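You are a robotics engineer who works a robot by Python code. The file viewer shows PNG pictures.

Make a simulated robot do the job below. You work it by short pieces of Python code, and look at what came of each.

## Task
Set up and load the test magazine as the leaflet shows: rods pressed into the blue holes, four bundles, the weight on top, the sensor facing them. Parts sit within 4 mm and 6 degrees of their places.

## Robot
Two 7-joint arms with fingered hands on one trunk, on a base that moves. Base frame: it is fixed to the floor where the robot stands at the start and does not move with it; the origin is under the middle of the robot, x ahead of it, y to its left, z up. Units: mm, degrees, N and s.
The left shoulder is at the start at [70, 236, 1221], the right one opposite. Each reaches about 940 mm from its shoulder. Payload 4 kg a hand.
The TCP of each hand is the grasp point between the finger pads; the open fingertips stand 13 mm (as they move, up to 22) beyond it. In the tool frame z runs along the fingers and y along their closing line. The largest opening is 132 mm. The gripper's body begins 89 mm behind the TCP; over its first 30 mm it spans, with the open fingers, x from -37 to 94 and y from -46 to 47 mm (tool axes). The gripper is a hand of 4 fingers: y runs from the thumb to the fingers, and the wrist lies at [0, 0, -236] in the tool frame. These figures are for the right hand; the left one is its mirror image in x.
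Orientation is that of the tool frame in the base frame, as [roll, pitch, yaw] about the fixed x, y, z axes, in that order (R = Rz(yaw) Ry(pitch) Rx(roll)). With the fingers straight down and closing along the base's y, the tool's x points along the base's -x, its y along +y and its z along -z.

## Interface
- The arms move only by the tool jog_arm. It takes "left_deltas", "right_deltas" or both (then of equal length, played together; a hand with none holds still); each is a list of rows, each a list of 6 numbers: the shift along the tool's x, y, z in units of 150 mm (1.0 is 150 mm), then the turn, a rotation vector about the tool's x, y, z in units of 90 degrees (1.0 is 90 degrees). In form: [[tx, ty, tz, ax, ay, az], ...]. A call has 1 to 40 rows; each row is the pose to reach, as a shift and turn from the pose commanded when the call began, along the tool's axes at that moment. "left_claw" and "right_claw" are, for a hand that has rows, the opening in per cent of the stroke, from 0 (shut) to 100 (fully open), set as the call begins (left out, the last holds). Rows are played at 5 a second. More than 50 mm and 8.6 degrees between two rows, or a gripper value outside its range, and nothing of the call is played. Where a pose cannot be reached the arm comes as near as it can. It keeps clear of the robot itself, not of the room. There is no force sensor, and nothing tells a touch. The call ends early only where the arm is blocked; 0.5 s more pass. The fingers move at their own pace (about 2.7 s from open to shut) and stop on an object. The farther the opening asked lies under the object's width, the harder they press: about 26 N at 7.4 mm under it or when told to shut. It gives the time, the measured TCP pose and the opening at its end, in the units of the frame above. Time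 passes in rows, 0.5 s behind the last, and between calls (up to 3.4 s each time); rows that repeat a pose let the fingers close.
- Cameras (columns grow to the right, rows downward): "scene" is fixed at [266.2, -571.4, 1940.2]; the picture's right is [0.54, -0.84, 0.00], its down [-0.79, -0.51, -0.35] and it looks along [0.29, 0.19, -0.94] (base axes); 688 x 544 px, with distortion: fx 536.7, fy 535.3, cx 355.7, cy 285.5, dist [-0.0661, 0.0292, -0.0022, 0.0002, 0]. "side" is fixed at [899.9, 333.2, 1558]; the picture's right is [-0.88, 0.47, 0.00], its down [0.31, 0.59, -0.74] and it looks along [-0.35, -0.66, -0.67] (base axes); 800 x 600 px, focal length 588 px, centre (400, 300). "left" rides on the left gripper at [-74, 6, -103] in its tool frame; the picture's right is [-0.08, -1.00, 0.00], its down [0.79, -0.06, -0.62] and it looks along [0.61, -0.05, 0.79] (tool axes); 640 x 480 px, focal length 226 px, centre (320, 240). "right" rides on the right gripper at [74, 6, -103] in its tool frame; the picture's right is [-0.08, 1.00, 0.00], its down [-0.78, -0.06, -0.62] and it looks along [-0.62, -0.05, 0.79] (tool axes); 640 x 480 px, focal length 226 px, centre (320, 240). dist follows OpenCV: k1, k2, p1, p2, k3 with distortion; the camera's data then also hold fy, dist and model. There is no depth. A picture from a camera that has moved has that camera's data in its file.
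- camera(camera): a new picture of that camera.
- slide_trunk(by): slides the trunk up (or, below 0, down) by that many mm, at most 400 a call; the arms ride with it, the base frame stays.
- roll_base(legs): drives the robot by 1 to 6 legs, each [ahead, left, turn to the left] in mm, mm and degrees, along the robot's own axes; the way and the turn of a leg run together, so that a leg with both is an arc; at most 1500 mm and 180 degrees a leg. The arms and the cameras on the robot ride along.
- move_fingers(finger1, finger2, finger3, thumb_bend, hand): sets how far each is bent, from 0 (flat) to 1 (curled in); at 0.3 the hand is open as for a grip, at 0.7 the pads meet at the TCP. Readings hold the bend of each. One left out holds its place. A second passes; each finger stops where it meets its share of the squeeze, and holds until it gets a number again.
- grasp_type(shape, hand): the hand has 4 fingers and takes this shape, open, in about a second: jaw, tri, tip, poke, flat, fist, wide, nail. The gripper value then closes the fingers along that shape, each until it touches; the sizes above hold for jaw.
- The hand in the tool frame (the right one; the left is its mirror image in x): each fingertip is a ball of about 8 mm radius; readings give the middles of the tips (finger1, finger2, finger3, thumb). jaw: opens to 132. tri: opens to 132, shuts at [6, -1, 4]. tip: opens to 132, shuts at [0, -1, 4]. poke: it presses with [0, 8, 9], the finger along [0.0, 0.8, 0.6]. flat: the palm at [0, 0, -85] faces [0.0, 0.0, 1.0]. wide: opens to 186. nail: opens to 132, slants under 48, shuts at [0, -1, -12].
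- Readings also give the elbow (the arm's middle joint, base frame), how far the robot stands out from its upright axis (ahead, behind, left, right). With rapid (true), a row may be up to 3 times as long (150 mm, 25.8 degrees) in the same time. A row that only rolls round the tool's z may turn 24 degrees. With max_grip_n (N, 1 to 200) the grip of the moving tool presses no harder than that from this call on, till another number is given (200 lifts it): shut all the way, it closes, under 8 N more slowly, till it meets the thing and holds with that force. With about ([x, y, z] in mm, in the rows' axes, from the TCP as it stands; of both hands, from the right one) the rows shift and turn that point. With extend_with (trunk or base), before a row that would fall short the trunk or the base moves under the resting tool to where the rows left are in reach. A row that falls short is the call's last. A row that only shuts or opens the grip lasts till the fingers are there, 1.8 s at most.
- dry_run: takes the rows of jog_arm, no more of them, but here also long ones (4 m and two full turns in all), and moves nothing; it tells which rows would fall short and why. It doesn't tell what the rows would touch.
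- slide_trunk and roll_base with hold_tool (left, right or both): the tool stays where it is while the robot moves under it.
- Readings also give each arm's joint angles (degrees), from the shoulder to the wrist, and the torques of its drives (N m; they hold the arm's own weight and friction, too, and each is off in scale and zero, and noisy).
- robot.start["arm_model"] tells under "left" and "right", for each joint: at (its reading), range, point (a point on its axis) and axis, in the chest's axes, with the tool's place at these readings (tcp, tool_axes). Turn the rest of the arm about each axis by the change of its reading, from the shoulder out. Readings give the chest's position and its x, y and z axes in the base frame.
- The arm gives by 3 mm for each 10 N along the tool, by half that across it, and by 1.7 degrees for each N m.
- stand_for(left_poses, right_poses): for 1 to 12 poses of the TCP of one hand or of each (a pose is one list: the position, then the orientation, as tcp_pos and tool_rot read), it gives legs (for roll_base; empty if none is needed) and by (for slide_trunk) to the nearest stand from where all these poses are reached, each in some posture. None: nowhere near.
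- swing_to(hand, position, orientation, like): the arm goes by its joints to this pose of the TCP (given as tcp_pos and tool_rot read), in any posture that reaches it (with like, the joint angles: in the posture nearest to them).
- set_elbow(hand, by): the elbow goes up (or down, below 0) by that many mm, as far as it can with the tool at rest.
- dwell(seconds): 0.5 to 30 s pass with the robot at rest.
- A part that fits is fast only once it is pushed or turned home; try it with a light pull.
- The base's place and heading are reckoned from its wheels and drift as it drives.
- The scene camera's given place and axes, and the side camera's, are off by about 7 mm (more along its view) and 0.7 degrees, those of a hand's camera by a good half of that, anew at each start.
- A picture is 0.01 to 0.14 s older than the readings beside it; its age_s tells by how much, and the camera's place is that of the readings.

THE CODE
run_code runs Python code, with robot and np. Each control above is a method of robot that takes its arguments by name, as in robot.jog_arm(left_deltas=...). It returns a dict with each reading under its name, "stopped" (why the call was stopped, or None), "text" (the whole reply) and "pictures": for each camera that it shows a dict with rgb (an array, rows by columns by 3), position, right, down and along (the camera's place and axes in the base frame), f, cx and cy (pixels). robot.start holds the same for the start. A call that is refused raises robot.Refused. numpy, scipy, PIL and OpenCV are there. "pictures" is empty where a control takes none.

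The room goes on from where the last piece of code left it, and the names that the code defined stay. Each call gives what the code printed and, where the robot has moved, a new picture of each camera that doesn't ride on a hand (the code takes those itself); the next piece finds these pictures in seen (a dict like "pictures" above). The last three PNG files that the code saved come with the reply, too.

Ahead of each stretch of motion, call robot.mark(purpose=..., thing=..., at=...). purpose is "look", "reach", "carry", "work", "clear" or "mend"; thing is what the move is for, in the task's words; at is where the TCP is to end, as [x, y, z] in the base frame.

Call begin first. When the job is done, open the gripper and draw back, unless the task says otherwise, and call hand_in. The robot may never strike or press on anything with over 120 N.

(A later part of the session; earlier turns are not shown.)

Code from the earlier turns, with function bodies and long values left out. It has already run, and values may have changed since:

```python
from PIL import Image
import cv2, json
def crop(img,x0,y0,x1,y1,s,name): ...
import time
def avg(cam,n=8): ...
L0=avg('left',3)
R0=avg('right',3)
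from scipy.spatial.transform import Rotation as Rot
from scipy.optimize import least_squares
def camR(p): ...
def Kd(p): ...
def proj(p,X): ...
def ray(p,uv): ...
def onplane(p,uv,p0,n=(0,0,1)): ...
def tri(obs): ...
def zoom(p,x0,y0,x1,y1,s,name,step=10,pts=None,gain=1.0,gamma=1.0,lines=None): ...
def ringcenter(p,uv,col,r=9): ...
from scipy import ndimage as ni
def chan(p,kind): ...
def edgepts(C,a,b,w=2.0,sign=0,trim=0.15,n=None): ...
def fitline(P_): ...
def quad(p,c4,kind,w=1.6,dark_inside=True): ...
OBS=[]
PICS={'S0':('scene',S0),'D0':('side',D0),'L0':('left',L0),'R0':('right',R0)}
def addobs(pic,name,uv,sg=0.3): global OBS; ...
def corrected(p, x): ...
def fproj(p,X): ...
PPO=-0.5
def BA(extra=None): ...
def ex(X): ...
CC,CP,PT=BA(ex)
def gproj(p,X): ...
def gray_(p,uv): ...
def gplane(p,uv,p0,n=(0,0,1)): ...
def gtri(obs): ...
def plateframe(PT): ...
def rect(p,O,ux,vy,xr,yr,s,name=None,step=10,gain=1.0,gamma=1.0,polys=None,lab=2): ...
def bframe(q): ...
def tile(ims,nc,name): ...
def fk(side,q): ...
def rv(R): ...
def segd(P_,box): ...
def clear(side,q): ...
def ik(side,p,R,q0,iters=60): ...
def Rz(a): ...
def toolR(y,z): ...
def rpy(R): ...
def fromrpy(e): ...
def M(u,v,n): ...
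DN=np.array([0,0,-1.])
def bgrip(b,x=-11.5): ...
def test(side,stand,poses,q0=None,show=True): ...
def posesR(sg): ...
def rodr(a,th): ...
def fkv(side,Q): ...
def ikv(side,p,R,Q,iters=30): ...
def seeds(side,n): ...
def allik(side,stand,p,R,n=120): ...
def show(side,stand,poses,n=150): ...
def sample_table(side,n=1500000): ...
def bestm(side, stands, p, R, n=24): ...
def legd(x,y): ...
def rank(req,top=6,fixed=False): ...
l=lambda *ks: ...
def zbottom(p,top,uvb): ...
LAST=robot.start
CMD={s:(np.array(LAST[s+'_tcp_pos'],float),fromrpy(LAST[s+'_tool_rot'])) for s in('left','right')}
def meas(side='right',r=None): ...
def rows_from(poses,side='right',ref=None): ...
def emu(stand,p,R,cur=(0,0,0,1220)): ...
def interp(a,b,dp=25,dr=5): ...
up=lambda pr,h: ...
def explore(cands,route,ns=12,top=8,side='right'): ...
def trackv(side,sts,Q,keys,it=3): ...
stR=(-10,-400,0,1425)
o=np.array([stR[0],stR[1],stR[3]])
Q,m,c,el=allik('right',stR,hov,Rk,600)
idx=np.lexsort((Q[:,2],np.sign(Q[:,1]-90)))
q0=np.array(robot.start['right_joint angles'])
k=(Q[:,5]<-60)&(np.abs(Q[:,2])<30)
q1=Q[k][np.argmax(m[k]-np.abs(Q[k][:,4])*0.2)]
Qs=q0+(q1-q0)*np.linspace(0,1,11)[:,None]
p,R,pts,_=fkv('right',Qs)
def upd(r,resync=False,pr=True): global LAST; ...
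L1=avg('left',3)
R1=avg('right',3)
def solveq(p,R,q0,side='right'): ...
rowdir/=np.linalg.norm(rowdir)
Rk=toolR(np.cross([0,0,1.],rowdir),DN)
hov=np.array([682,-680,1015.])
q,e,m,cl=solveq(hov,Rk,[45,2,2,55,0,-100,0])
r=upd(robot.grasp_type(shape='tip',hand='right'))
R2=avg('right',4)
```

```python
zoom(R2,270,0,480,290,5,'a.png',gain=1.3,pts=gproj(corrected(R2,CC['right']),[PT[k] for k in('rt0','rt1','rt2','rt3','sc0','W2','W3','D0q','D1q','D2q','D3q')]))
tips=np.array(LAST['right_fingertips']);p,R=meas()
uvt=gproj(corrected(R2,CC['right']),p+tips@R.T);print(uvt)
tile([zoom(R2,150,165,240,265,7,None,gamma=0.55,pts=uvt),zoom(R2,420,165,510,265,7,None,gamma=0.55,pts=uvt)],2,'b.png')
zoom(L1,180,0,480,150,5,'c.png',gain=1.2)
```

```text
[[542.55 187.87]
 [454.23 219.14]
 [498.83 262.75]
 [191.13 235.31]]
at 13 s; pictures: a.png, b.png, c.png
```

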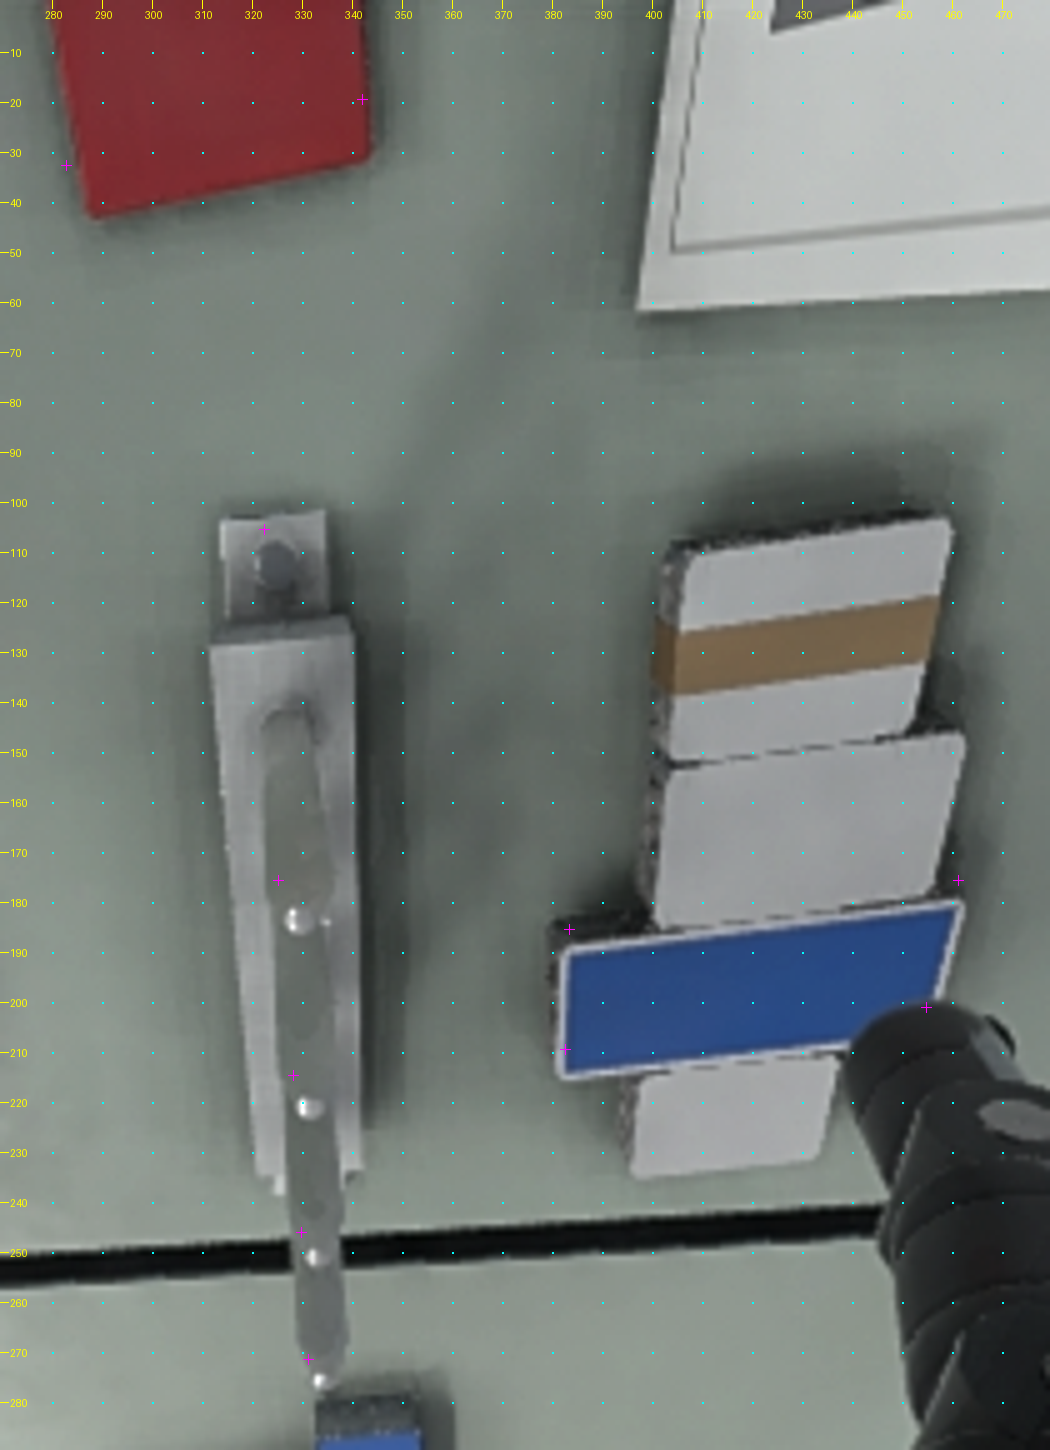

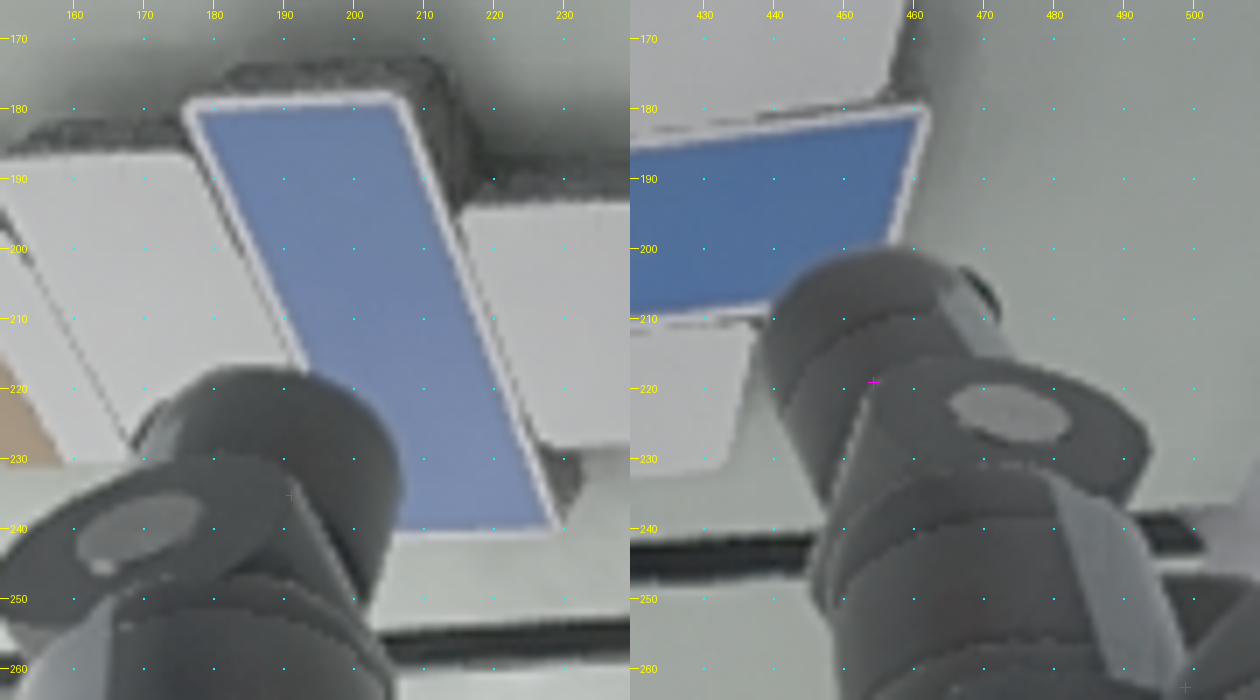

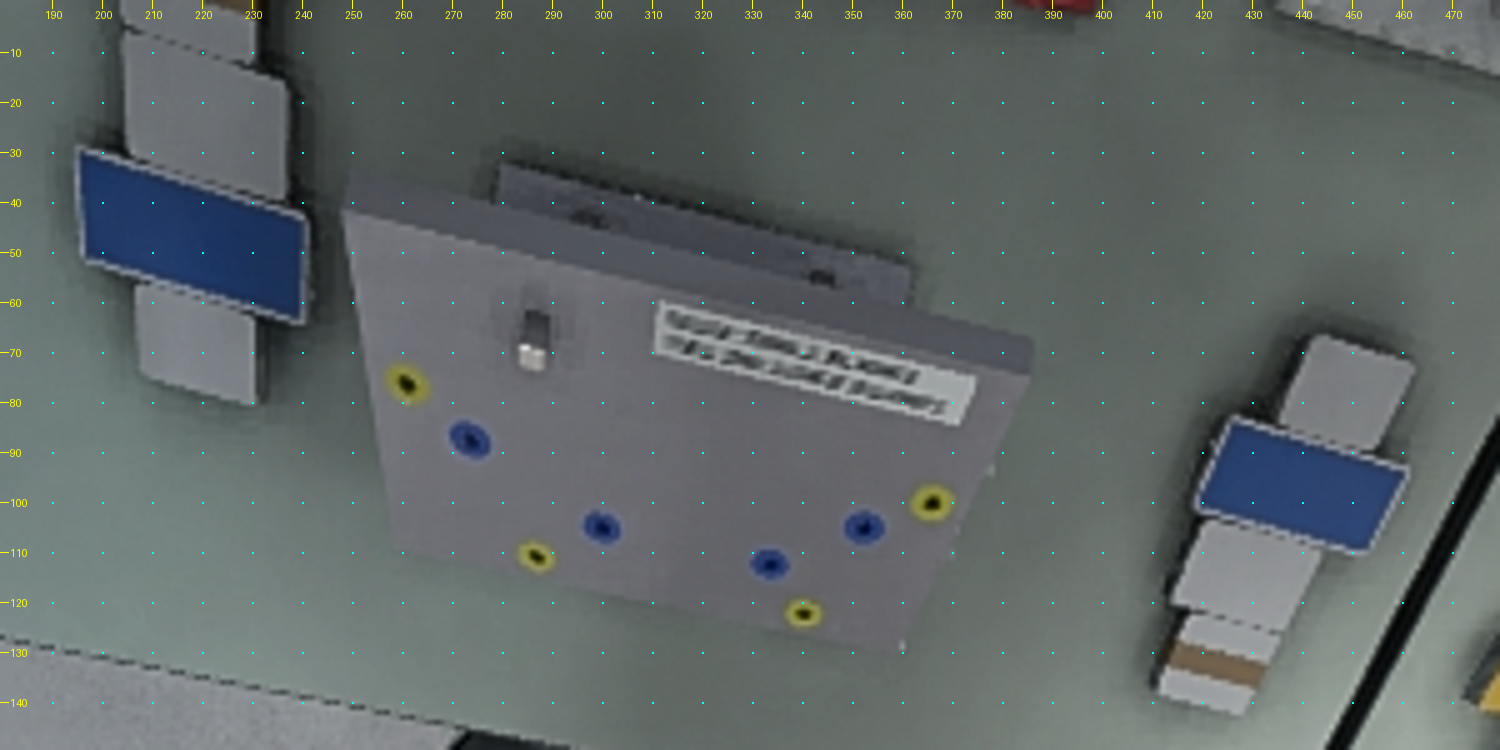

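```python
from scipy.sparse import lil_matrix
STAND={'L0':0,'R0':0}; CURST=1; NOISE={}
def addpic(name,cam,p,noise=1.0): PICS[name]=(cam,p); STAND[name]=CURST; NOISE[name]=noise
def applyst(p,s):
    # s: dx,dy,dtheta(rad) about (500,-400); odometry -> world
    R=cv2.Rodrigues(np.array([0,0,s[2]],float))[0];c=np.array([500,-400,0.]);q=dict(p)
    q['position']=R@(p['position']-c)+c+[s[0],s[1],0]
    for k in('right','down','along'): q[k]=R@p[k]
    return q
def o2w(p,R=None,st=None):
    s=ST[CURST if st is None else st];Q=Rz(np.degrees(s[2]));c=np.array([500,-400,0.]);pw=Q@(np.array(p)-c)+c+[s[0],s[1],0]
    return pw if R is None else (pw,Q@R)
def w2o(p,R=None):
    s=ST[CURST];Q=Rz(-np.degrees(s[2]));c=np.array([500,-400,0.]);po=Q@(np.array(p)-c-[s[0],s[1],0])+c
    return po if R is None else (po,Q@R)
def lite(p):
    q={k:v for k,v in p.items() if k not in('rgb','f32')};q['R']=camR(p);return q
def corr2(p,x):
    R=p['R'];q=dict(p);q['position']=p['position']+R.T@x[:3];q['right'],q['down'],q['along']=(R.T@cv2.Rodrigues(x[3:])[0]).T;return q
def camtool(p,ptool,Rtool):
    q=lite(p);q['position']=Rtool.T@(p['position']-ptool);q['R']=q['R']@Rtool;q['right'],q['down'],q['along']=q['R'];return q
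RT=camtool(R2,*meas()) # nominal right camera in the tool frame
print(RT['position'],RT['R'])
SIL=[] # (tip centre in tool frame, silhouette pixels)
def BA(extra=None,verbose=True):
    cams=['scene','side','left','right'];cnt={}
    for o in OBS: cnt[o[1]]=cnt.get(o[1],0)+1
    names=[n for n in cnt if cnt[n]>=2];pics=list(PICS);ns=max(STAND.values())
    X0=np.array([PT[n] if n in PT else gtri([(CP.get(o[0],PICS[o[0]][1]),o[2]) for o in OBS if o[1]==n])[0] for n in names])
    byp={pn:[o for o in OBS if o[0]==pn and o[1] in names] for pn in pics}
    idx={pn:[names.index(o[1]) for o in byp[pn]] for pn in pics}
    uv={pn:np.array([o[2] for o in byp[pn]]) for pn in pics};sg={pn:np.array([o[3] for o in byp[pn]]) for pn in pics}
    LP={pn:lite(PICS[pn][1]) for pn in pics};n1=24+6*len(pics);nc=n1+3*ns+1;sc=np.array([1,1,1,.001,.001,.001])
    srays=[]
    for c,px in SIL:
        d=np.c_[(px-PPO-[320,240])/RT['f'],np.ones(len(px))];srays.append(d/np.linalg.norm(d,axis=1)[:,None])
    def un(x):
        cc={c:x[6*i:6*i+6]*sc for i,c in enumerate(cams)};pp={pn:x[24+6*i:30+6*i]*sc for i,pn in enumerate(pics)}
        ss=[np.zeros(3)]+[x[n1+3*i:n1+3*i+3]*[1,1,.001] for i in range(ns)]
        return cc,pp,ss,x[nc:].reshape(-1,3)
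    def f(x):
        cc,pp,ss,X=un(x);r=[]
        for pn in pics:
            c=PICS[pn][0];q=corr2(LP[pn],cc[c]+pp[pn])
            if STAND.get(pn,0): q=applyst(q,ss[STAND[pn]])
            if len(idx[pn]): r.append(((fproj(q,X[idx[pn]])-uv[pn])/sg[pn][:,None]).ravel())
            r.append(pp[pn]/(np.array([.01,.01,.01,1e-5,1e-5,1e-5]) if c in('scene','side') else NOISE.get(pn,1)*np.array([.4,.4,.4,.0015,.0015,.0015])))
        for c in cams: r.append(cc[c]/(np.array([4,4,7,.008,.008,.008]) if c in('scene','side') else np.array([2.3,2.3,4,.0045,.0045,.0045])))
        for s in ss[1:]: r.append(s/[30,30,.03])
        rad=8+x[nc-1];r.append([x[nc-1]/0.7]);q=corr2(RT,cc['right']);Rq=np.array([q['right'],q['down'],q['along']])
        for (c,px),d in zip(SIL,srays):
            r.append((np.linalg.norm(np.cross(d@Rq,c-q['position']),axis=1)-rad)/(0.35*np.sqrt(len(px))))
        if extra: r.append(extra(dict(zip(names,X))))
        return np.concatenate(r)
    x0=np.r_[np.concatenate([CC[c]/sc for c in cams]),np.zeros(nc-24),X0.ravel()]
    for i in range(ns):
        if i+1<len(ST): x0[n1+3*i:n1+3*i+3]=ST[i+1]/[1,1,.001]
    s=least_squares(f,x0,loss='soft_l1',f_scale=2.0,max_nfev=40,ftol=1e-6)
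    cc,pp,ss,X=un(s.x);cp={}
    for pn in pics:
        q=corrected(PICS[pn][1],cc[PICS[pn][0]]+pp[pn]);cp[pn]=applyst(q,ss[STAND.get(pn,0)])
        if len(idx[pn]) and verbose:
            e=fproj(cp[pn],X[idx[pn]])-uv[pn];print(pn,'rms',np.sqrt((e**2).mean()).round(2),[(o[1],ee.round(1).tolist()) for o,ee in zip(byp[pn],e) if np.abs(ee).max()>1.0],pp[pn]*[1,1,1,57.3,57.3,57.3])
    sd=np.sqrt(np.diag(np.linalg.inv(s.jac.T@s.jac)))
    for i,c in enumerate(cams): print(c,cc[c]*[1,1,1,57.3,57.3,57.3],'+-',sd[6*i:6*i+6]*[1,1,1,.0573,.0573,.0573])
    print('stands',[a*[1,1,57.3] for a in ss],'ball',8+s.x[nc-1])
    P2=dict(PT);P2.update(zip(names,X))
    return cc,cp,P2,ss
ST=[np.zeros(3),np.zeros(3)]
addpic('L1','left',L1);addpic('R2','right',R2)
for k,uv in {'Y1':(260.8,76.3),'B1':(273.5,87.5),'Y2':(286.6,110.8),'B2':(299.8,105),'B3':(333.4,112.3),'Y3':(340.2,122.2),'B4':(352.3,105),'Y4':(365.8,100)}.items():
    addobs('L1',k,ringcenter(L1,uv,k[0].lower(),7),0.25)
for b,c in {'A':[(195.3,30.3),(240.4,43.3),(239,63),(196.6,50.8)],'C':[(452,109),(419.6,101.4),(426.4,83.8),(460,93.5)]}.items():
    q=quad(L1,c,'R',1.3);print(q.round(1).tolist())
    for i in range(4): addobs('L1',f'{b}{i}q',q[i],0.3)
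addobs('L1','Ptl',(247.7,41),0.5);addobs('L1','Ptr',(385.6,74.6),0.5);addobs('L1','post',(285.8,70.8),0.4)
for k,uv,sg in [('D0q',(383.3,190.3),.3),('D1q',(460.4,181.2),.3),('D3q',(382.3,213.7),.3),('C1q',(177.5,180.6),.3),('C2q',(205.4,179.4),.3),('C3q',(227.4,239.7),.3),('W3',(287.3,43.2),.4),('W2',(344,31.6),.4),('sc0',(324.7,112.6),.5),('rt0',(329.3,183.6),.8),('rt1',(331.3,221),.7),('rt2',(332.7,250.8),.7),('rt3',(333.8,275.6),.7),('LBR',(397,61.6),.4),('rk0',(311.3,128.7),.5),('rk1',(340.2,126.2),.5)]: addobs('R2',k,uv,sg)
addobs('S0','LBR',(504.8,292),.5);addobs('R0','LBR',(380,321.8),.5)
addobs('S0','rk1',(511.5,324.3),.6);addobs('D0','rk1',(258.6,245),.7);addobs('R0','rk1',(366.8,314.3),.7);addobs('D0','rk0',(273.3,242.3),.5)
def silpts(p,c0,a0,a1,r0=15,w=4):
    C=chan(p,'G');out=[]
    for a in np.radians(np.linspace(a0,a1,14)):
        d=np.array([np.cos(a),-np.sin(a)]);ss=np.arange(r0-w-2,r0+w+2,.1);P_=np.array(c0)+ss[:,None]*d
        v=ni.map_coordinates(C,[P_[:,1],P_[:,0]],order=1);g=ni.gaussian_filter1d(v,5,order=1,mode='nearest');g[np.abs(ss-r0)>w]=-1
        out.append(P_[np.argmax(g)])
    return np.array(out)
s1=silpts(R2,(190,233),-10,115,16.5,3);s2=silpts(R2,(455,216),70,185,16.5,3)
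SIL=[(np.array([0,-75.6,4.1]),s1),(np.array([0,74.1,4.8]),s2)]
tile([zoom(R2,150,195,240,265,7,None,gamma=0.55,pts=s1),zoom(R2,420,180,510,250,7,None,gamma=0.55,pts=s2)],2,'b.png')
def ex(X):
    r=[]
    for ks,sg in (([f'{b}{i}q' for b in 'ABCD' for i in range(4)],.3),([f'W{i}' for i in range(4)],.3),([f'rt{i}' for i in range(4)],.5)):
        zs=np.array([X[k][2] for k in ks if k in X]);r+=list((zs-zs.mean())/sg)
    return np.array(r)
t=time.time();CC,CP,PT,ST=BA(ex);print(time.time()-t)
for k in ['rt0','rt1','rt2','rt3','rk0','rk1','sc0','A0q','D0q','W2','B2']: print(k,PT[k],w2o(PT[k]))
```

```text
[  74.68    4.89 -104.24] [[-0.08  1.    0.  ]
 [-0.78 -0.06 -0.62]
 [-0.61 -0.05  0.79]]
[[195.1, 29.9], [240.0, 43.6], [239.1, 63.1], [197.0, 50.8]]
[[452.5, 109.9], [419.2, 100.6], [426.4, 84.0], [460.5, 93.9]]
S0 rms 0.16 [] [ 0.  0.  0.  0. -0.  0.]
D0 rms 0.19 [] [-0.  0.  0.  0. -0. -0.]
L0 rms 0.12 [] [-0.06  0.02  0.02 -0.02 -0.01 -0.04]
R0 rms 0.25 [] [-0.02 -0.05  0.07  0.   -0.02  0.04]
L1 rms 0.1 [] [ 0.11  0.04 -0.06  0.01  0.02  0.04]
R2 rms 0.14 [] [-0.04 -0.05 -0.11  0.03  0.03  0.01]
scene [ 3.77  0.55  6.84  0.12 -1.07  0.35] +- [2.44 2.42 1.98 0.11 0.12 0.12]
side [-1.24  0.95  3.83  0.22 -0.06 -0.1 ] +- [2.38 1.87 2.67 0.09 0.12 0.12]
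left [ 1.74  1.9  -4.45 -0.13  0.12 -0.  ] +- [1.3  1.44 1.7  0.14 0.11 0.11]
right [0.08 1.15 3.78 0.22 0.21 0.05] +- [0.53 0.74 1.08 0.13 0.11 0.1 ]
stands [array([0., 0., 0.]), array([-2.34,  8.7 ,  0.08])] ball 8.439942860302649
3.4871888160705566
rt0 [ 687.57 -676.7   945.23] [ 689.5  -685.67  945.23]
rt1 [ 683.89 -712.33  945.37] [ 685.77 -721.29  945.37]
rt2 [ 679.78 -747.91  945.43] [ 681.62 -756.87  945.43]
rt3 [ 675.65 -783.47  945.34] [ 677.43 -792.42  945.34]
rk0 [ 674.54 -655.14  840.83] [ 676.51 -664.09  840.83]
rk1 [ 706.34 -657.95  842.84] [ 708.3  -666.94  842.84]
sc0 [ 691.83 -644.76  824.84] [ 693.81 -653.73  824.84]
A0q [ 584.06 -130.57  839.01] [ 586.76 -139.39  839.01]
D0q [ 753.56 -746.92  839.06] [ 755.39 -755.98  839.06]
W2 [ 721.47 -580.83  825.01] [ 723.54 -589.84  825.01]
B2 [ 463.71 -374.34  898.98] [ 466.07 -382.99  898.98]
at 13 s; pictures: b.png
```

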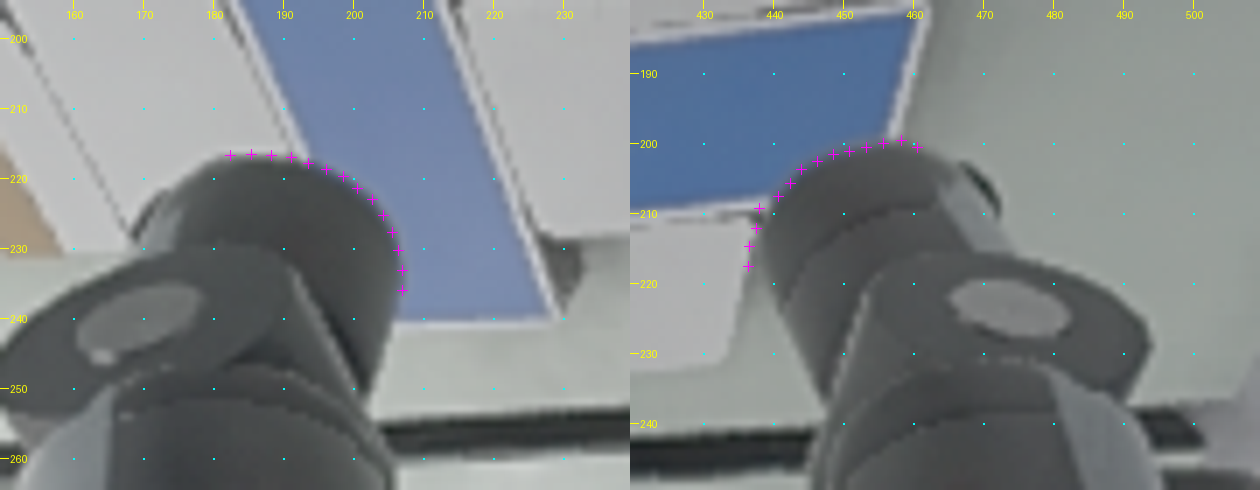

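```python
st_=robot.start
for nm,pic,p,R in [('R0',R0,*meas('right',st_)),('L0',L0,*meas('left',st_)),('R1',R1,np.array([233.9,-1158.2,1300.4]),fromrpy([180,-.1,180])),('L1',L1,np.array([477.7,-428.5,1425.9]),fromrpy([179.9,-.2,-180])),('R2',R2,*meas())]:
    q=camtool(pic,p,R);print(nm,q['position'],np.round(q['R'],4).ravel().tolist())
r=robot.camera(camera='right');print(r.keys(),r['pictures']['right']['position'],R2['position'])
MO,MR=plateframe(PT);U,V,N=MR.T;Rm=toolR(V,-N);print(MO,np.degrees(np.arccos(N[2])))
for k in ['B1','B2','B3','B4','post']: print(k,(PT[k]-MO)@MR)
def dry(keys,side='right'):
    r=robot.dry_run(**{side+'_deltas':rows_from([w2o(p,R) for p,R in keys],side)});print(r['text']);return r
g=PT['rt0']+[0,0,-20]
dry([(g,Rk),(g+[0,0,45],Rk),(M(40,20,150),Rm),(M(-30,-40,115),Rm),(M(-30,-40,80),Rm),(M(-30,-40,125),Rm),(M(-92,-6,125),Rm),(M(92,-6,125),Rm),(PT['rt3']+[0,0,40],Rk),(PT['rt3']+[0,0,-20],Rk)])
```

```text
R0 [  74.88    5.68 -103.46] [-0.0775, 0.997, -0.0003, -0.7843, -0.0611, -0.6174, -0.6156, -0.0476, 0.7866]
L0 [ -73.92    5.86 -102.71] [-0.0762, -0.9971, -0.0033, 0.7851, -0.0579, -0.6166, 0.6146, -0.0496, 0.7873]
R1 [  74.08    4.4  -102.97] [-0.0769, 0.997, -0.0006, -0.7859, -0.061, -0.6153, -0.6135, -0.0469, 0.7883]
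L1 [ -74.24    7.78 -103.45] [-0.078, -0.9969, -0.0016, 0.7854, -0.0605, -0.616, 0.614, -0.0493, 0.7878]
R2 [  74.68    4.89 -104.24] [-0.0799, 0.9968, 0.0016, -0.7847, -0.0619, -0.6168, -0.6147, -0.0505, 0.7871]
dict_keys(['stopped', 'text', 'taken', 'pictures']) [ 696.4 -606.1 1118.7] [ 696.4 -606.1 1118.7]
[ 491.29 -407.28  924.95] 40.001526730128504
B1 [-91.9   -6.2   -0.05]
B2 [-29.76 -40.43   0.03]
B3 [ 54.16 -40.4    0.01]
B4 [92.39 -6.02  0.13]
post [-61.68  57.66  17.08]
every row is in reach
right fingertips at the last pose, as now bent (base frame): [[778.0, -781.0, 935.0], [751.0, -801.0, 920.0], [773.0, -826.0, 935.0], [602.0, -784.0, 921.0]]
at 13 s; pictures: scene, side
```

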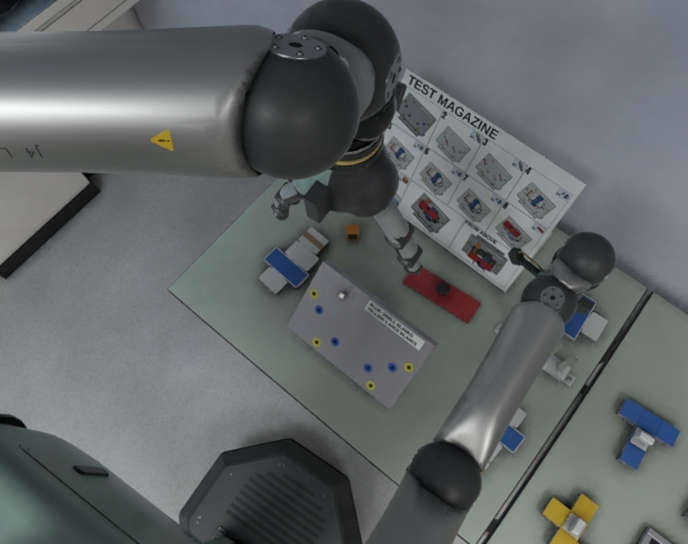

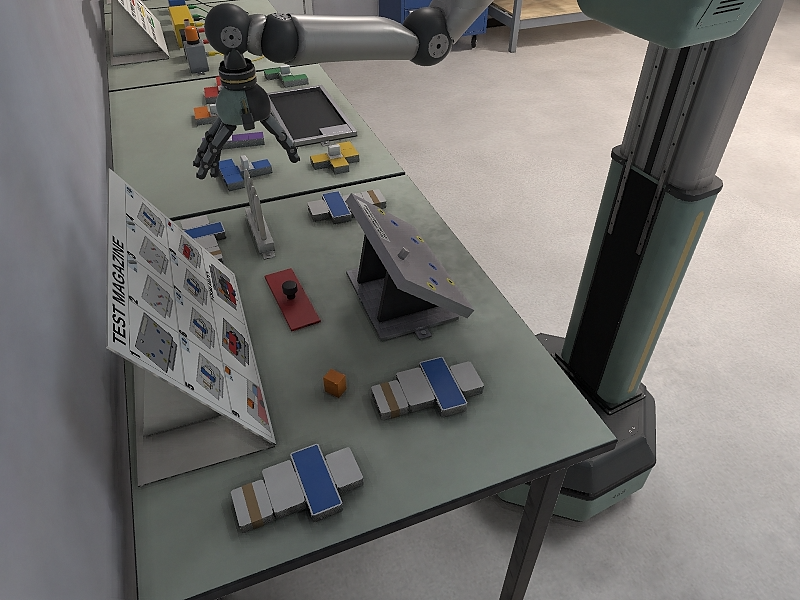

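```python
MP=np.array([74.3,5.8,-103.3]);u_,s_,vt_=np.linalg.svd(np.array([[-0.0777,0.997,0],[-0.785,-0.0611,-0.6164],[-0.6145,-0.0479,0.7874]]));MRt=u_@vt_
RT['position']=MP;RT['R']=MRt;RT['right'],RT['down'],RT['along']=MRt
def toolof(pic):
    R=camR(pic).T@MRt;return pic['position']-R@MP,R
def plan(start,keys,acc=14.,w=6.5):
    # keys: (p,R,speed mm/row,blend mm)
    P_=[start]+[(np.array(k[0],float),k[1]) for k in keys];dense=[];
    def lerp(a,b,f): return a[0]+(b[0]-a[0])*f,a[1]@Rot.from_rotvec(Rot.from_matrix(a[1].T@b[1]).as_rotvec()*f).as_matrix()
    def ln(a,b): return max(np.linalg.norm(b[0]-a[0]),np.degrees(Rot.from_matrix(a[1].T@b[1]).magnitude())*4,1e-6)
    cur=P_[0];dense=[(cur[0],cur[1],keys[0][2])]
    for i,k in enumerate(keys):
        a,b=P_[i],P_[i+1];bl=k[3] if len(k)>3 and i<len(keys)-1 else 0
        if bl>0:
            c=P_[i+2];e=lerp(b,a,min(bl/ln(a,b),.5));f_=lerp(b,c,min(bl/ln(b,c),.5))
        else: e=b
        n=int(ln(cur,e)/1.0)+1
        dense+=[lerp(cur,e,j/n)+(k[2],) for j in range(1,n+1)];cur=e
        if bl>0:
            n=int((ln(e,b)+ln(b,f_))/1.0)+1
            dense+=[lerp(lerp(e,b,j/n),lerp(b,f_,j/n),j/n)+(k[2]+(keys[i+1][2]-k[2])*j/n,) for j in range(1,n+1)];cur=f_
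    dp=np.array([np.linalg.norm(dense[i+1][0]-dense[i][0]) for i in range(len(dense)-1)])
    Rs=Rot.from_matrix(np.array([d[1] for d in dense]));da=np.degrees((Rs[:-1].inv()*Rs[1:]).magnitude())
    ds=np.maximum(np.maximum(dp,da*4),1e-9);v=np.array([d[2] for d in dense[1:]],float)
    v=np.minimum(v*ds/np.maximum(dp,1e-9),w*ds/np.maximum(da,1e-9));v0=min(5,v[0]);
    v[0]=min(v[0],5);v[-1]=min(v[-1],4)
    for i in range(1,len(v)): v[i]=min(v[i],np.sqrt(v[i-1]**2+2*acc*ds[i]))
    for i in range(len(v)-2,-1,-1): v[i]=min(v[i],np.sqrt(v[i+1]**2+2*acc*ds[i]))
    T=np.r_[0,np.cumsum(ds/v)];n=max(1,int(np.ceil(T[-1]-0.05)));out=[]
    for j in range(1,n+1):
        x=np.interp(T[-1]*j/n,T,np.arange(len(T)));i=min(int(x),len(T)-2);out.append(lerp(dense[i][:2],dense[i+1][:2],x-i))
    return out
def go(keys,claw=None,hold=0,grip=None,check=True,pre=0,**kw):
    ks=[w2o(k[0],k[1])+tuple(k[2:]) for k in keys]
    poses=[CMD['right']]*pre+plan(CMD['right'],ks,**kw);poses+=[poses[-1]]*hold
    print('rows',len(poses))
    for i in range(0,len(poses),40):
        ch=poses[i:i+40];rows=rows_from(ch)
        if check:
            d=robot.dry_run(right_deltas=rows)
            if 'every row is in reach' not in d['text']: print('NOT MOVED',d['text']);return None
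        a=dict(right_deltas=rows)
        if claw is not None and i==0: a['right_claw']=float(np.clip(claw/132*100,0,100))
        if grip is not None: a['max_grip_n']=grip
        r=upd(robot.jog_arm(**a));CMD['right']=ch[-1]
        p,R=meas();print('   off',(p-ch[-1][0]).round(1),np.degrees(Rot.from_matrix(R@ch[-1][1].T).as_rotvec()).round(1))
        if r['stopped']: print('STOPPED',r['text'][:600]);return r
    return r
def cmdw(): return o2w(*CMD['right'])
def shot(name=None,n=3):
    p=avg('right',n);q=applyst(corrected(p,CC['right']),ST[CURST]);q['raw']=p;q['tool']=o2w(*toolof(p))
    a,b=q['tool'];c,d=cmdw();print('tool-cmd (tool axes)',(d.T@(a-c)).round(2),np.degrees(Rot.from_matrix(d.T@b).as_rotvec()).round(2))
    if name: Image.fromarray(p['rgb']).resize((1280,960),Image.LANCZOS).save(name)
    return q
CC,CP,PT,ST=BA(ex,False)
rr=np.array([PT[f'rt{i}'] for i in range(4)]);rowdir=rr[3]-rr[0];rowdir[2]=0;rowdir/=np.linalg.norm(rowdir)
Rk=toolR(np.cross([0,0,1.],rowdir),DN)
RODS=[rr.mean(0)+rowdir*36*(i-1.5)*np.linalg.norm(rr[3]-rr[0])/108 for i in range(4)];print(RODS)
g=RODS[0]+[0,0,-33]+Rk[:,1]*1.0
r=go([(g+[0,0,55],Rk,20,20),(g,Rk,12)],claw=32)
R3=shot('a.png')
```

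```text
scene [ 4.52  0.92  5.33  0.12 -1.11  0.32] +- [2.48 2.43 1.99 0.11 0.12 0.12]
side [-0.8   0.47  3.22  0.23 -0.07 -0.14] +- [2.38 1.88 2.67 0.09 0.12 0.12]
left [ 1.75  2.9  -4.89 -0.17  0.12 -0.04] +- [1.3  1.5  1.71 0.14 0.11 0.11]
right [-1.2   1.42  3.13  0.23  0.25  0.02] +- [0.54 0.76 1.09 0.13 0.11 0.1 ]
stands [array([0., 0., 0.]), array([-1.59,  7.87,  0.09])] ball 8.572355240716542
[array([ 687.44, -677.26,  945.8 ]), array([ 683.49, -712.88,  945.8 ]), array([ 679.54, -748.5 ,  945.8 ]), array([ 675.59, -784.12,  945.8 ])]
rows 8
t 15.3 stopped None tcp [689.7, -686.0, 913.3] [-179.8, 0.1, 83.9] gap 37.1 q [45.7, 1.5, 2.0, 41.2, 8.5, -86.9, -4.8]
   tips [[22.3, 102.9, -11.5], [0.2, 25.0, 5.9], [-22.4, 102.5, -12.3], [-0.4, -32.4, 4.0]] tau [15.9, 0.53, -1.33, 9.18, 0.13, 0.01, 0.12] base [-9.9, -409.9, -0.2] chest [-2.8, -413.3, 1421.8]
   off [ 0.1 -0.5  0.5] [-0.1  0.2  0.3]
tool-cmd (tool axes) [0.32 0.69 0.14] [ 0.18 -0.04 -0.31]
at 15 s; pictures: scene, side, a.png
```

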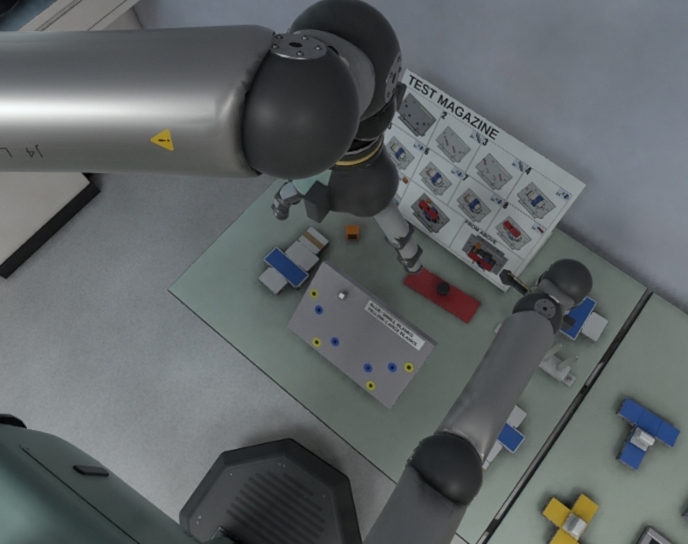

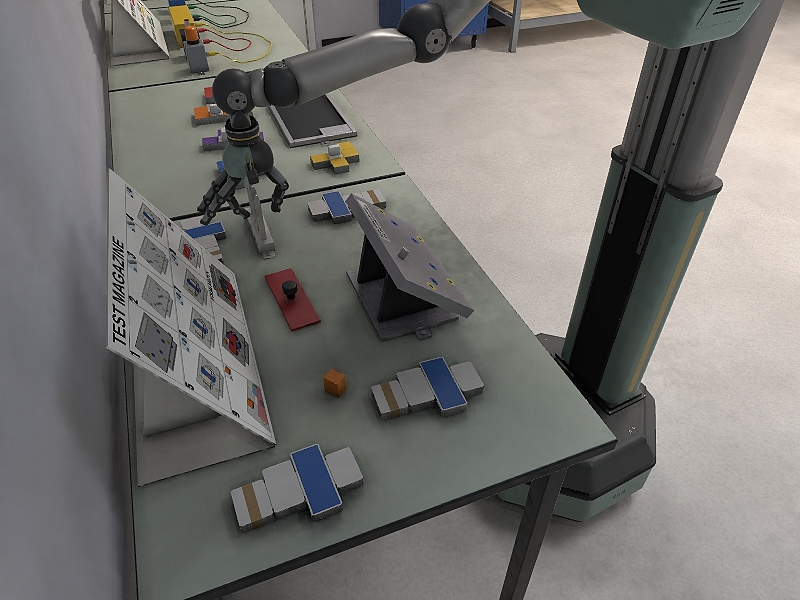

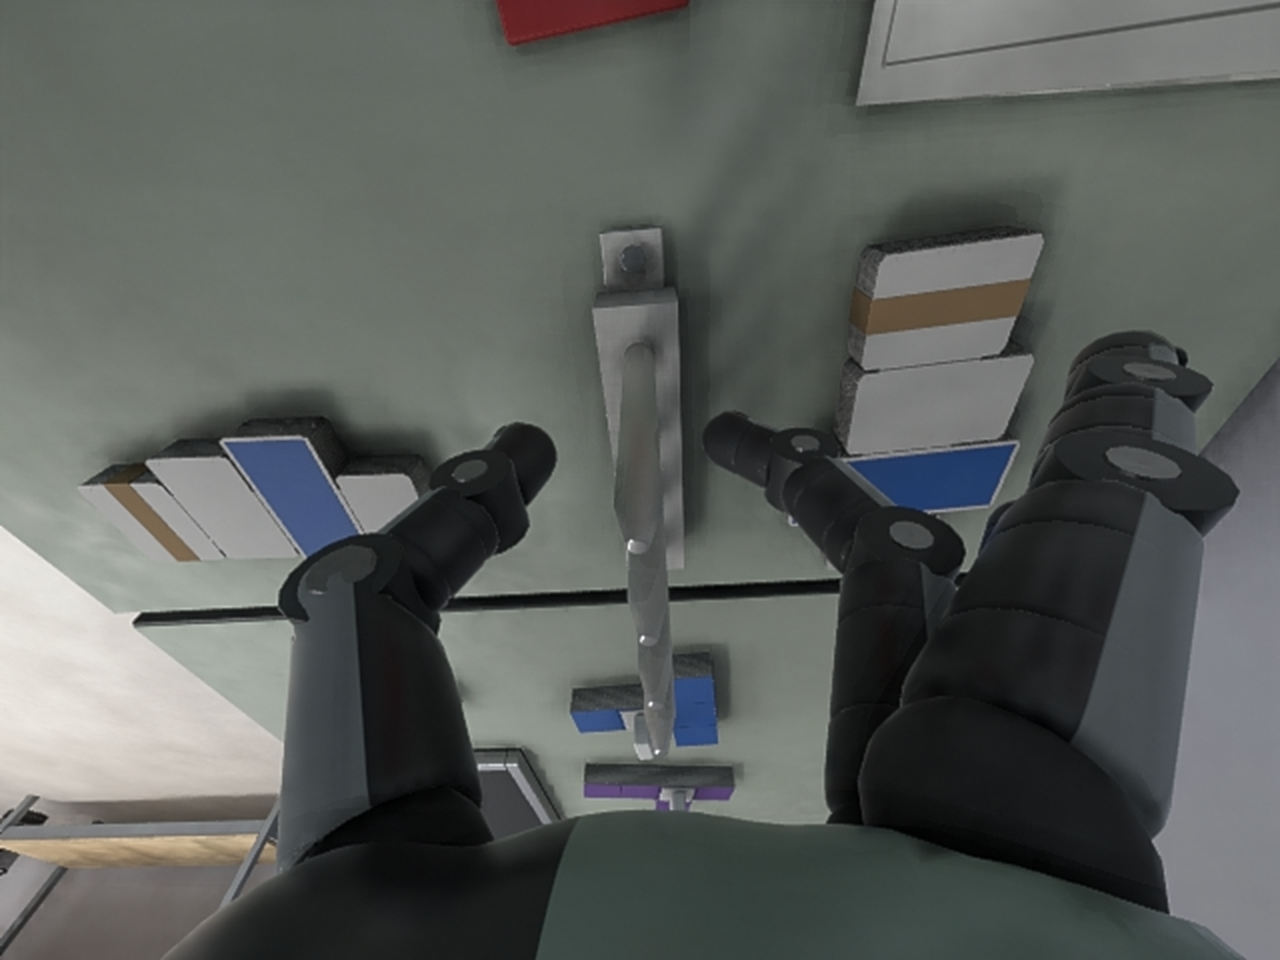

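```python
p,R=R3['tool'];tips=np.array(LAST['right_fingertips'])
zoom(R3,240,105,390,330,6,'a.png',gain=1.3,pts=np.r_[gproj(R3,[PT[k] for k in('rt0','rt1','rt2','sc0','rk0','rk1')]),gproj(R3,p+tips@R.T)],gamma=0.8)
zoom(R3,400,0,540,270,5,'b.png',gain=1.3,pts=gproj(R3,[PT[k] for k in('LBR','D0q','D1q','D2q')]))
tile([zoom(R3,95,200,200,290,7,None,gain=1.3,pts=gproj(R3,[PT[k] for k in('C1q','C2q')])),zoom(R3,240,0,345,90,7,None,gain=1.3,pts=gproj(R3,[PT[k] for k in('W2','W3')]))],2,'c.png')
```

```text
at 15 s; pictures: a.png, b.png, c.png
```

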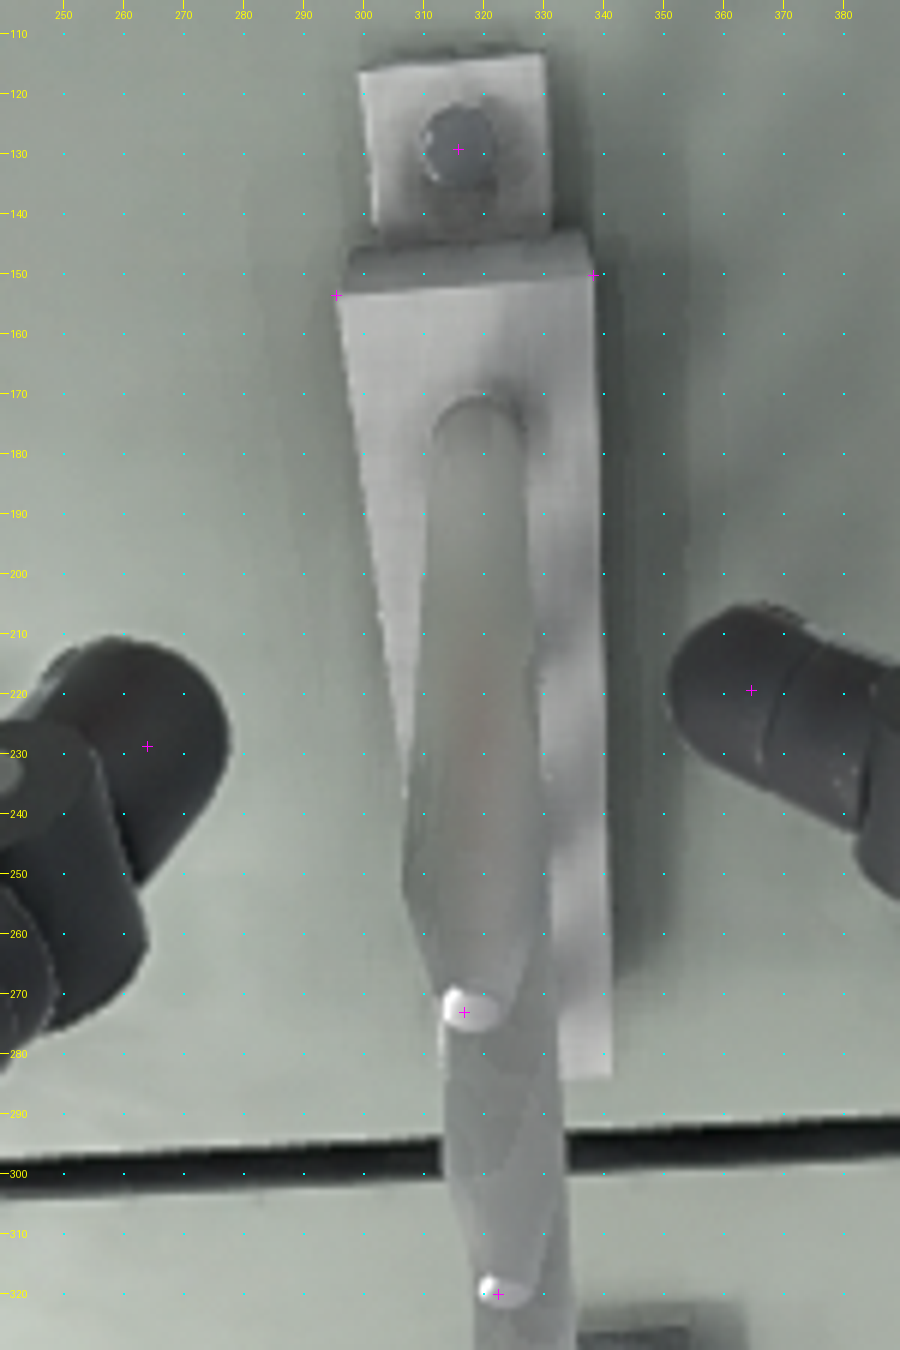

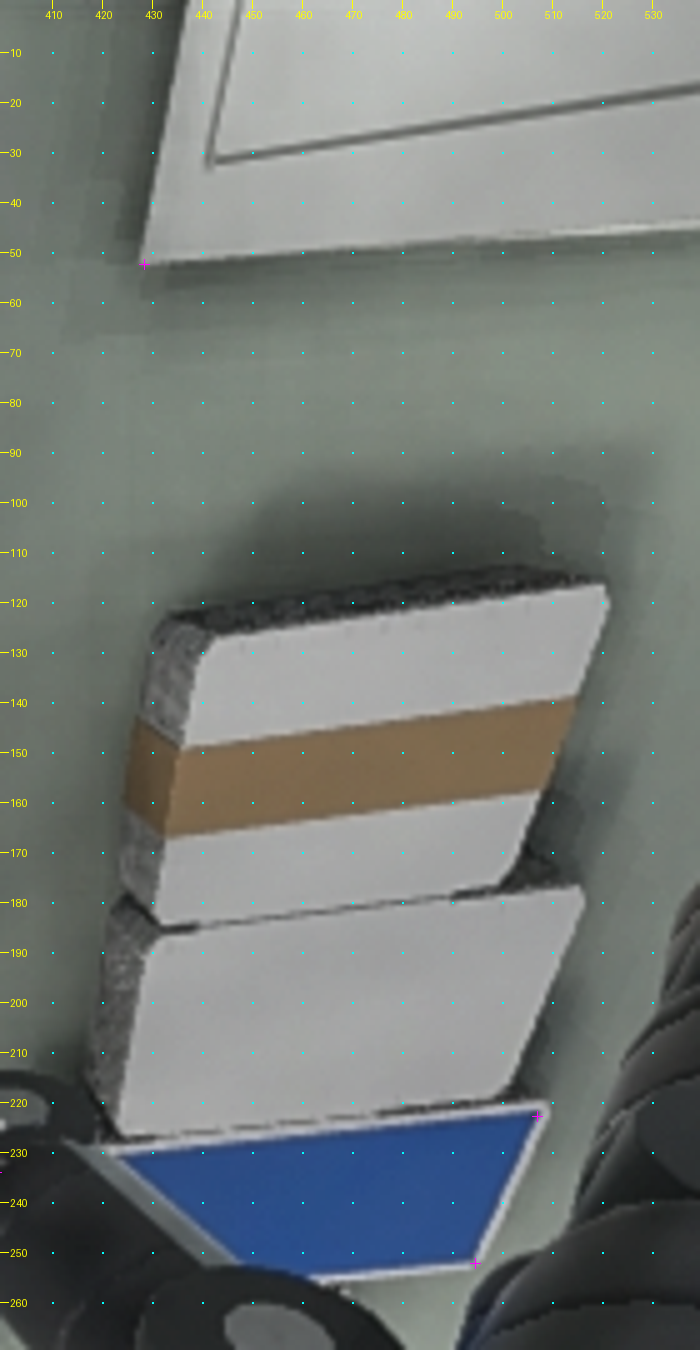

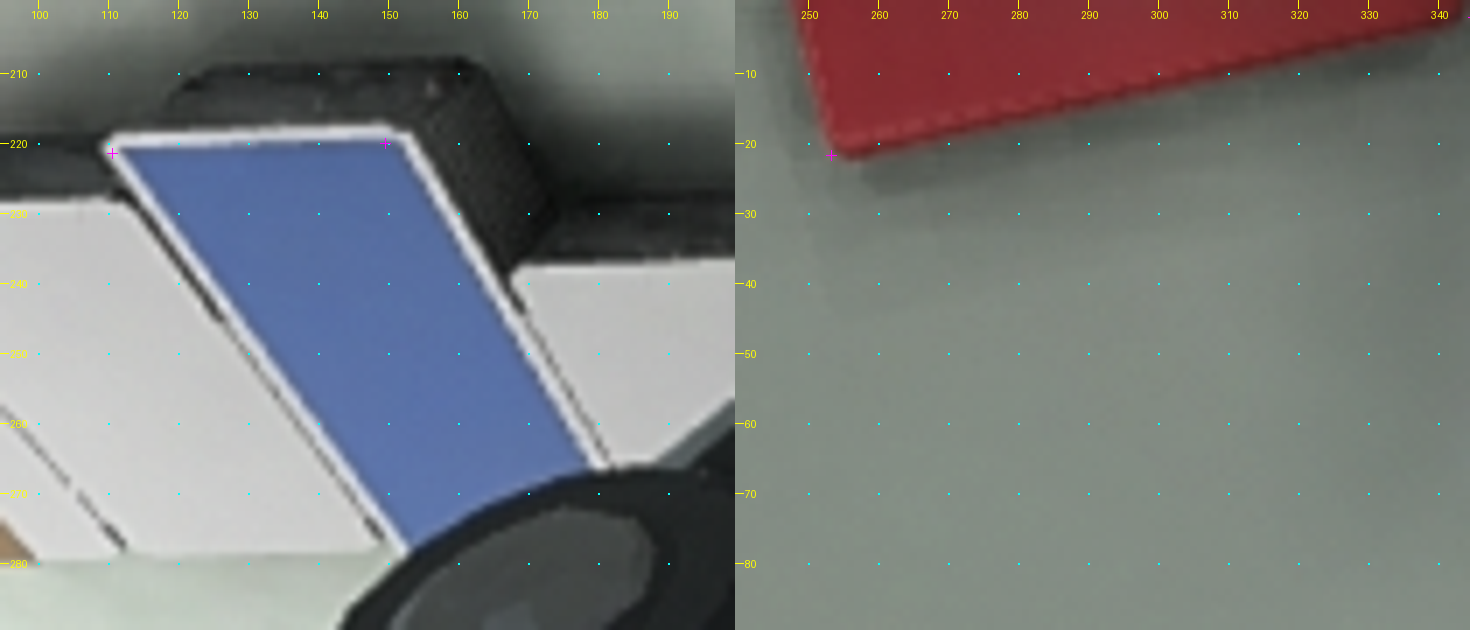

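```python
addpic('R3','right',R3['raw'])
for k,uv,sg in [('sc0',(315.8,128.8),.5),('rk0',(295.6,153.6),.4),('rk1',(338.2,150.2),.4),('rt0',(318,272.7),.7),('rt1',(323.3,319.8),.7),('LBR',(427.6,52.3),.4),('D1q',(507,222.8),.4),('D2q',(494,252),.4),('C1q',(111.2,220.9),.4),('C2q',(151,219.2),.4),('W3',(254,22.2),.7)]: addobs('R3',k,uv,sg)
addobs('R2','rt0',(330,183.6),.6)
s3=silpts(R3,(365,219.5),95,250,14,2.5);s4=silpts(R3,(262,227),-30,100,15.5,2.5)
SIL=[(np.array([0,74.1,4.8]),s2[:10]),(np.array([0,25,5.6]),s3)]
CC,CP,PT,ST=BA(ex)
c3=CP['R3'];p,R=o2w(*toolof(R3['raw']))
print(PT['rk0'],PT['rk1'],PT['rt0'])
zr=(PT['rk0'][2]+PT['rk1'][2])/2
ring=gplane(c3,[(311.2,178.6),(327.4,177.8),(319,170.5)],zr);print(ring,np.linalg.norm(ring[0]-ring[1]))
b=ring[:2].mean(0)
print('base',(b-p)@R,'tip',(PT['rt0']-p)@R)
print('taper start',(gplane(c3,[(306.5,253),(331,253)],b,R[:,0])-p)@R)
def ballfit(px,r):
    q=corr2(RT,CC['right']);Rq=np.array([q['right'],q['down'],q['along']]);d=np.c_[(px-PPO-[320,240])/RT['f'],np.ones(len(px))];d/=np.linalg.norm(d,axis=1)[:,None]
    return least_squares(lambda x:np.r_[np.linalg.norm(np.cross(d@Rq,x[:3]-q['position']),axis=1)-x[3],(x[2]-r[2])*3],np.r_[r,8]).x
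print(ballfit(s3,[0,25,5.6]),ballfit(s4,[0,-32,4]),ballfit(s1,[0,-76,4]))
```

```text
S0 rms 0.16 [] [ 0.  0.  0.  0. -0.  0.]
D0 rms 0.19 [] [-0.  0.  0.  0. -0. -0.]
L0 rms 0.12 [] [ 0.01 -0.04 -0.01 -0.    0.02 -0.04]
R0 rms 0.25 [] [ 0.04 -0.12  0.03  0.02  0.01  0.01]
L1 rms 0.1 [] [ 0.04  0.11 -0.04 -0.02 -0.01  0.04]
R2 rms 0.16 [] [-0.01 -0.12  0.13  0.03  0.06  0.02]
R3 rms 0.17 [] [ 0.07  0.1  -0.19 -0.01 -0.03 -0.02]
scene [ 4.64  0.57  4.28  0.11 -1.1   0.35] +- [2.47 2.39 2.48 0.11 0.12 0.12]
side [-1.47  0.4   2.05  0.23 -0.05 -0.11] +- [2.42 1.8  2.77 0.09 0.12 0.12]
left [ 1.56  2.91 -5.73 -0.18  0.09 -0.02] +- [1.29 1.75 1.8  0.14 0.12 0.11]
right [-1.21  1.69  2.56  0.24  0.19  0.07] +- [0.76 0.49 1.4  0.12 0.1  0.1 ]
stands [array([0., 0., 0.]), array([-1.45,  7.21,  0.12])] ball 7.903177204289118
[ 674.33 -656.1   841.4 ] [ 706.14 -658.84  843.41] [ 687.95 -677.83  945.98]
[[ 681.93 -677.12  842.4 ]
 [ 694.81 -678.8   842.4 ]
 [ 689.29 -671.71  842.4 ]] 12.986316142009898
base [-0.33 -0.8  70.27] tip [ -0.31  -1.56 -33.31]
taper start [[ -0.33  -7.22 -19.81]
 [ -0.33   4.66 -20.88]]
[ 0.2  25.31  5.6   8.02] [  0.22 -34.56   4.     9.61] [ -0.66 -78.04   4.    10.16]
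at 15 s; pictures: none, as the robot has not moved
```

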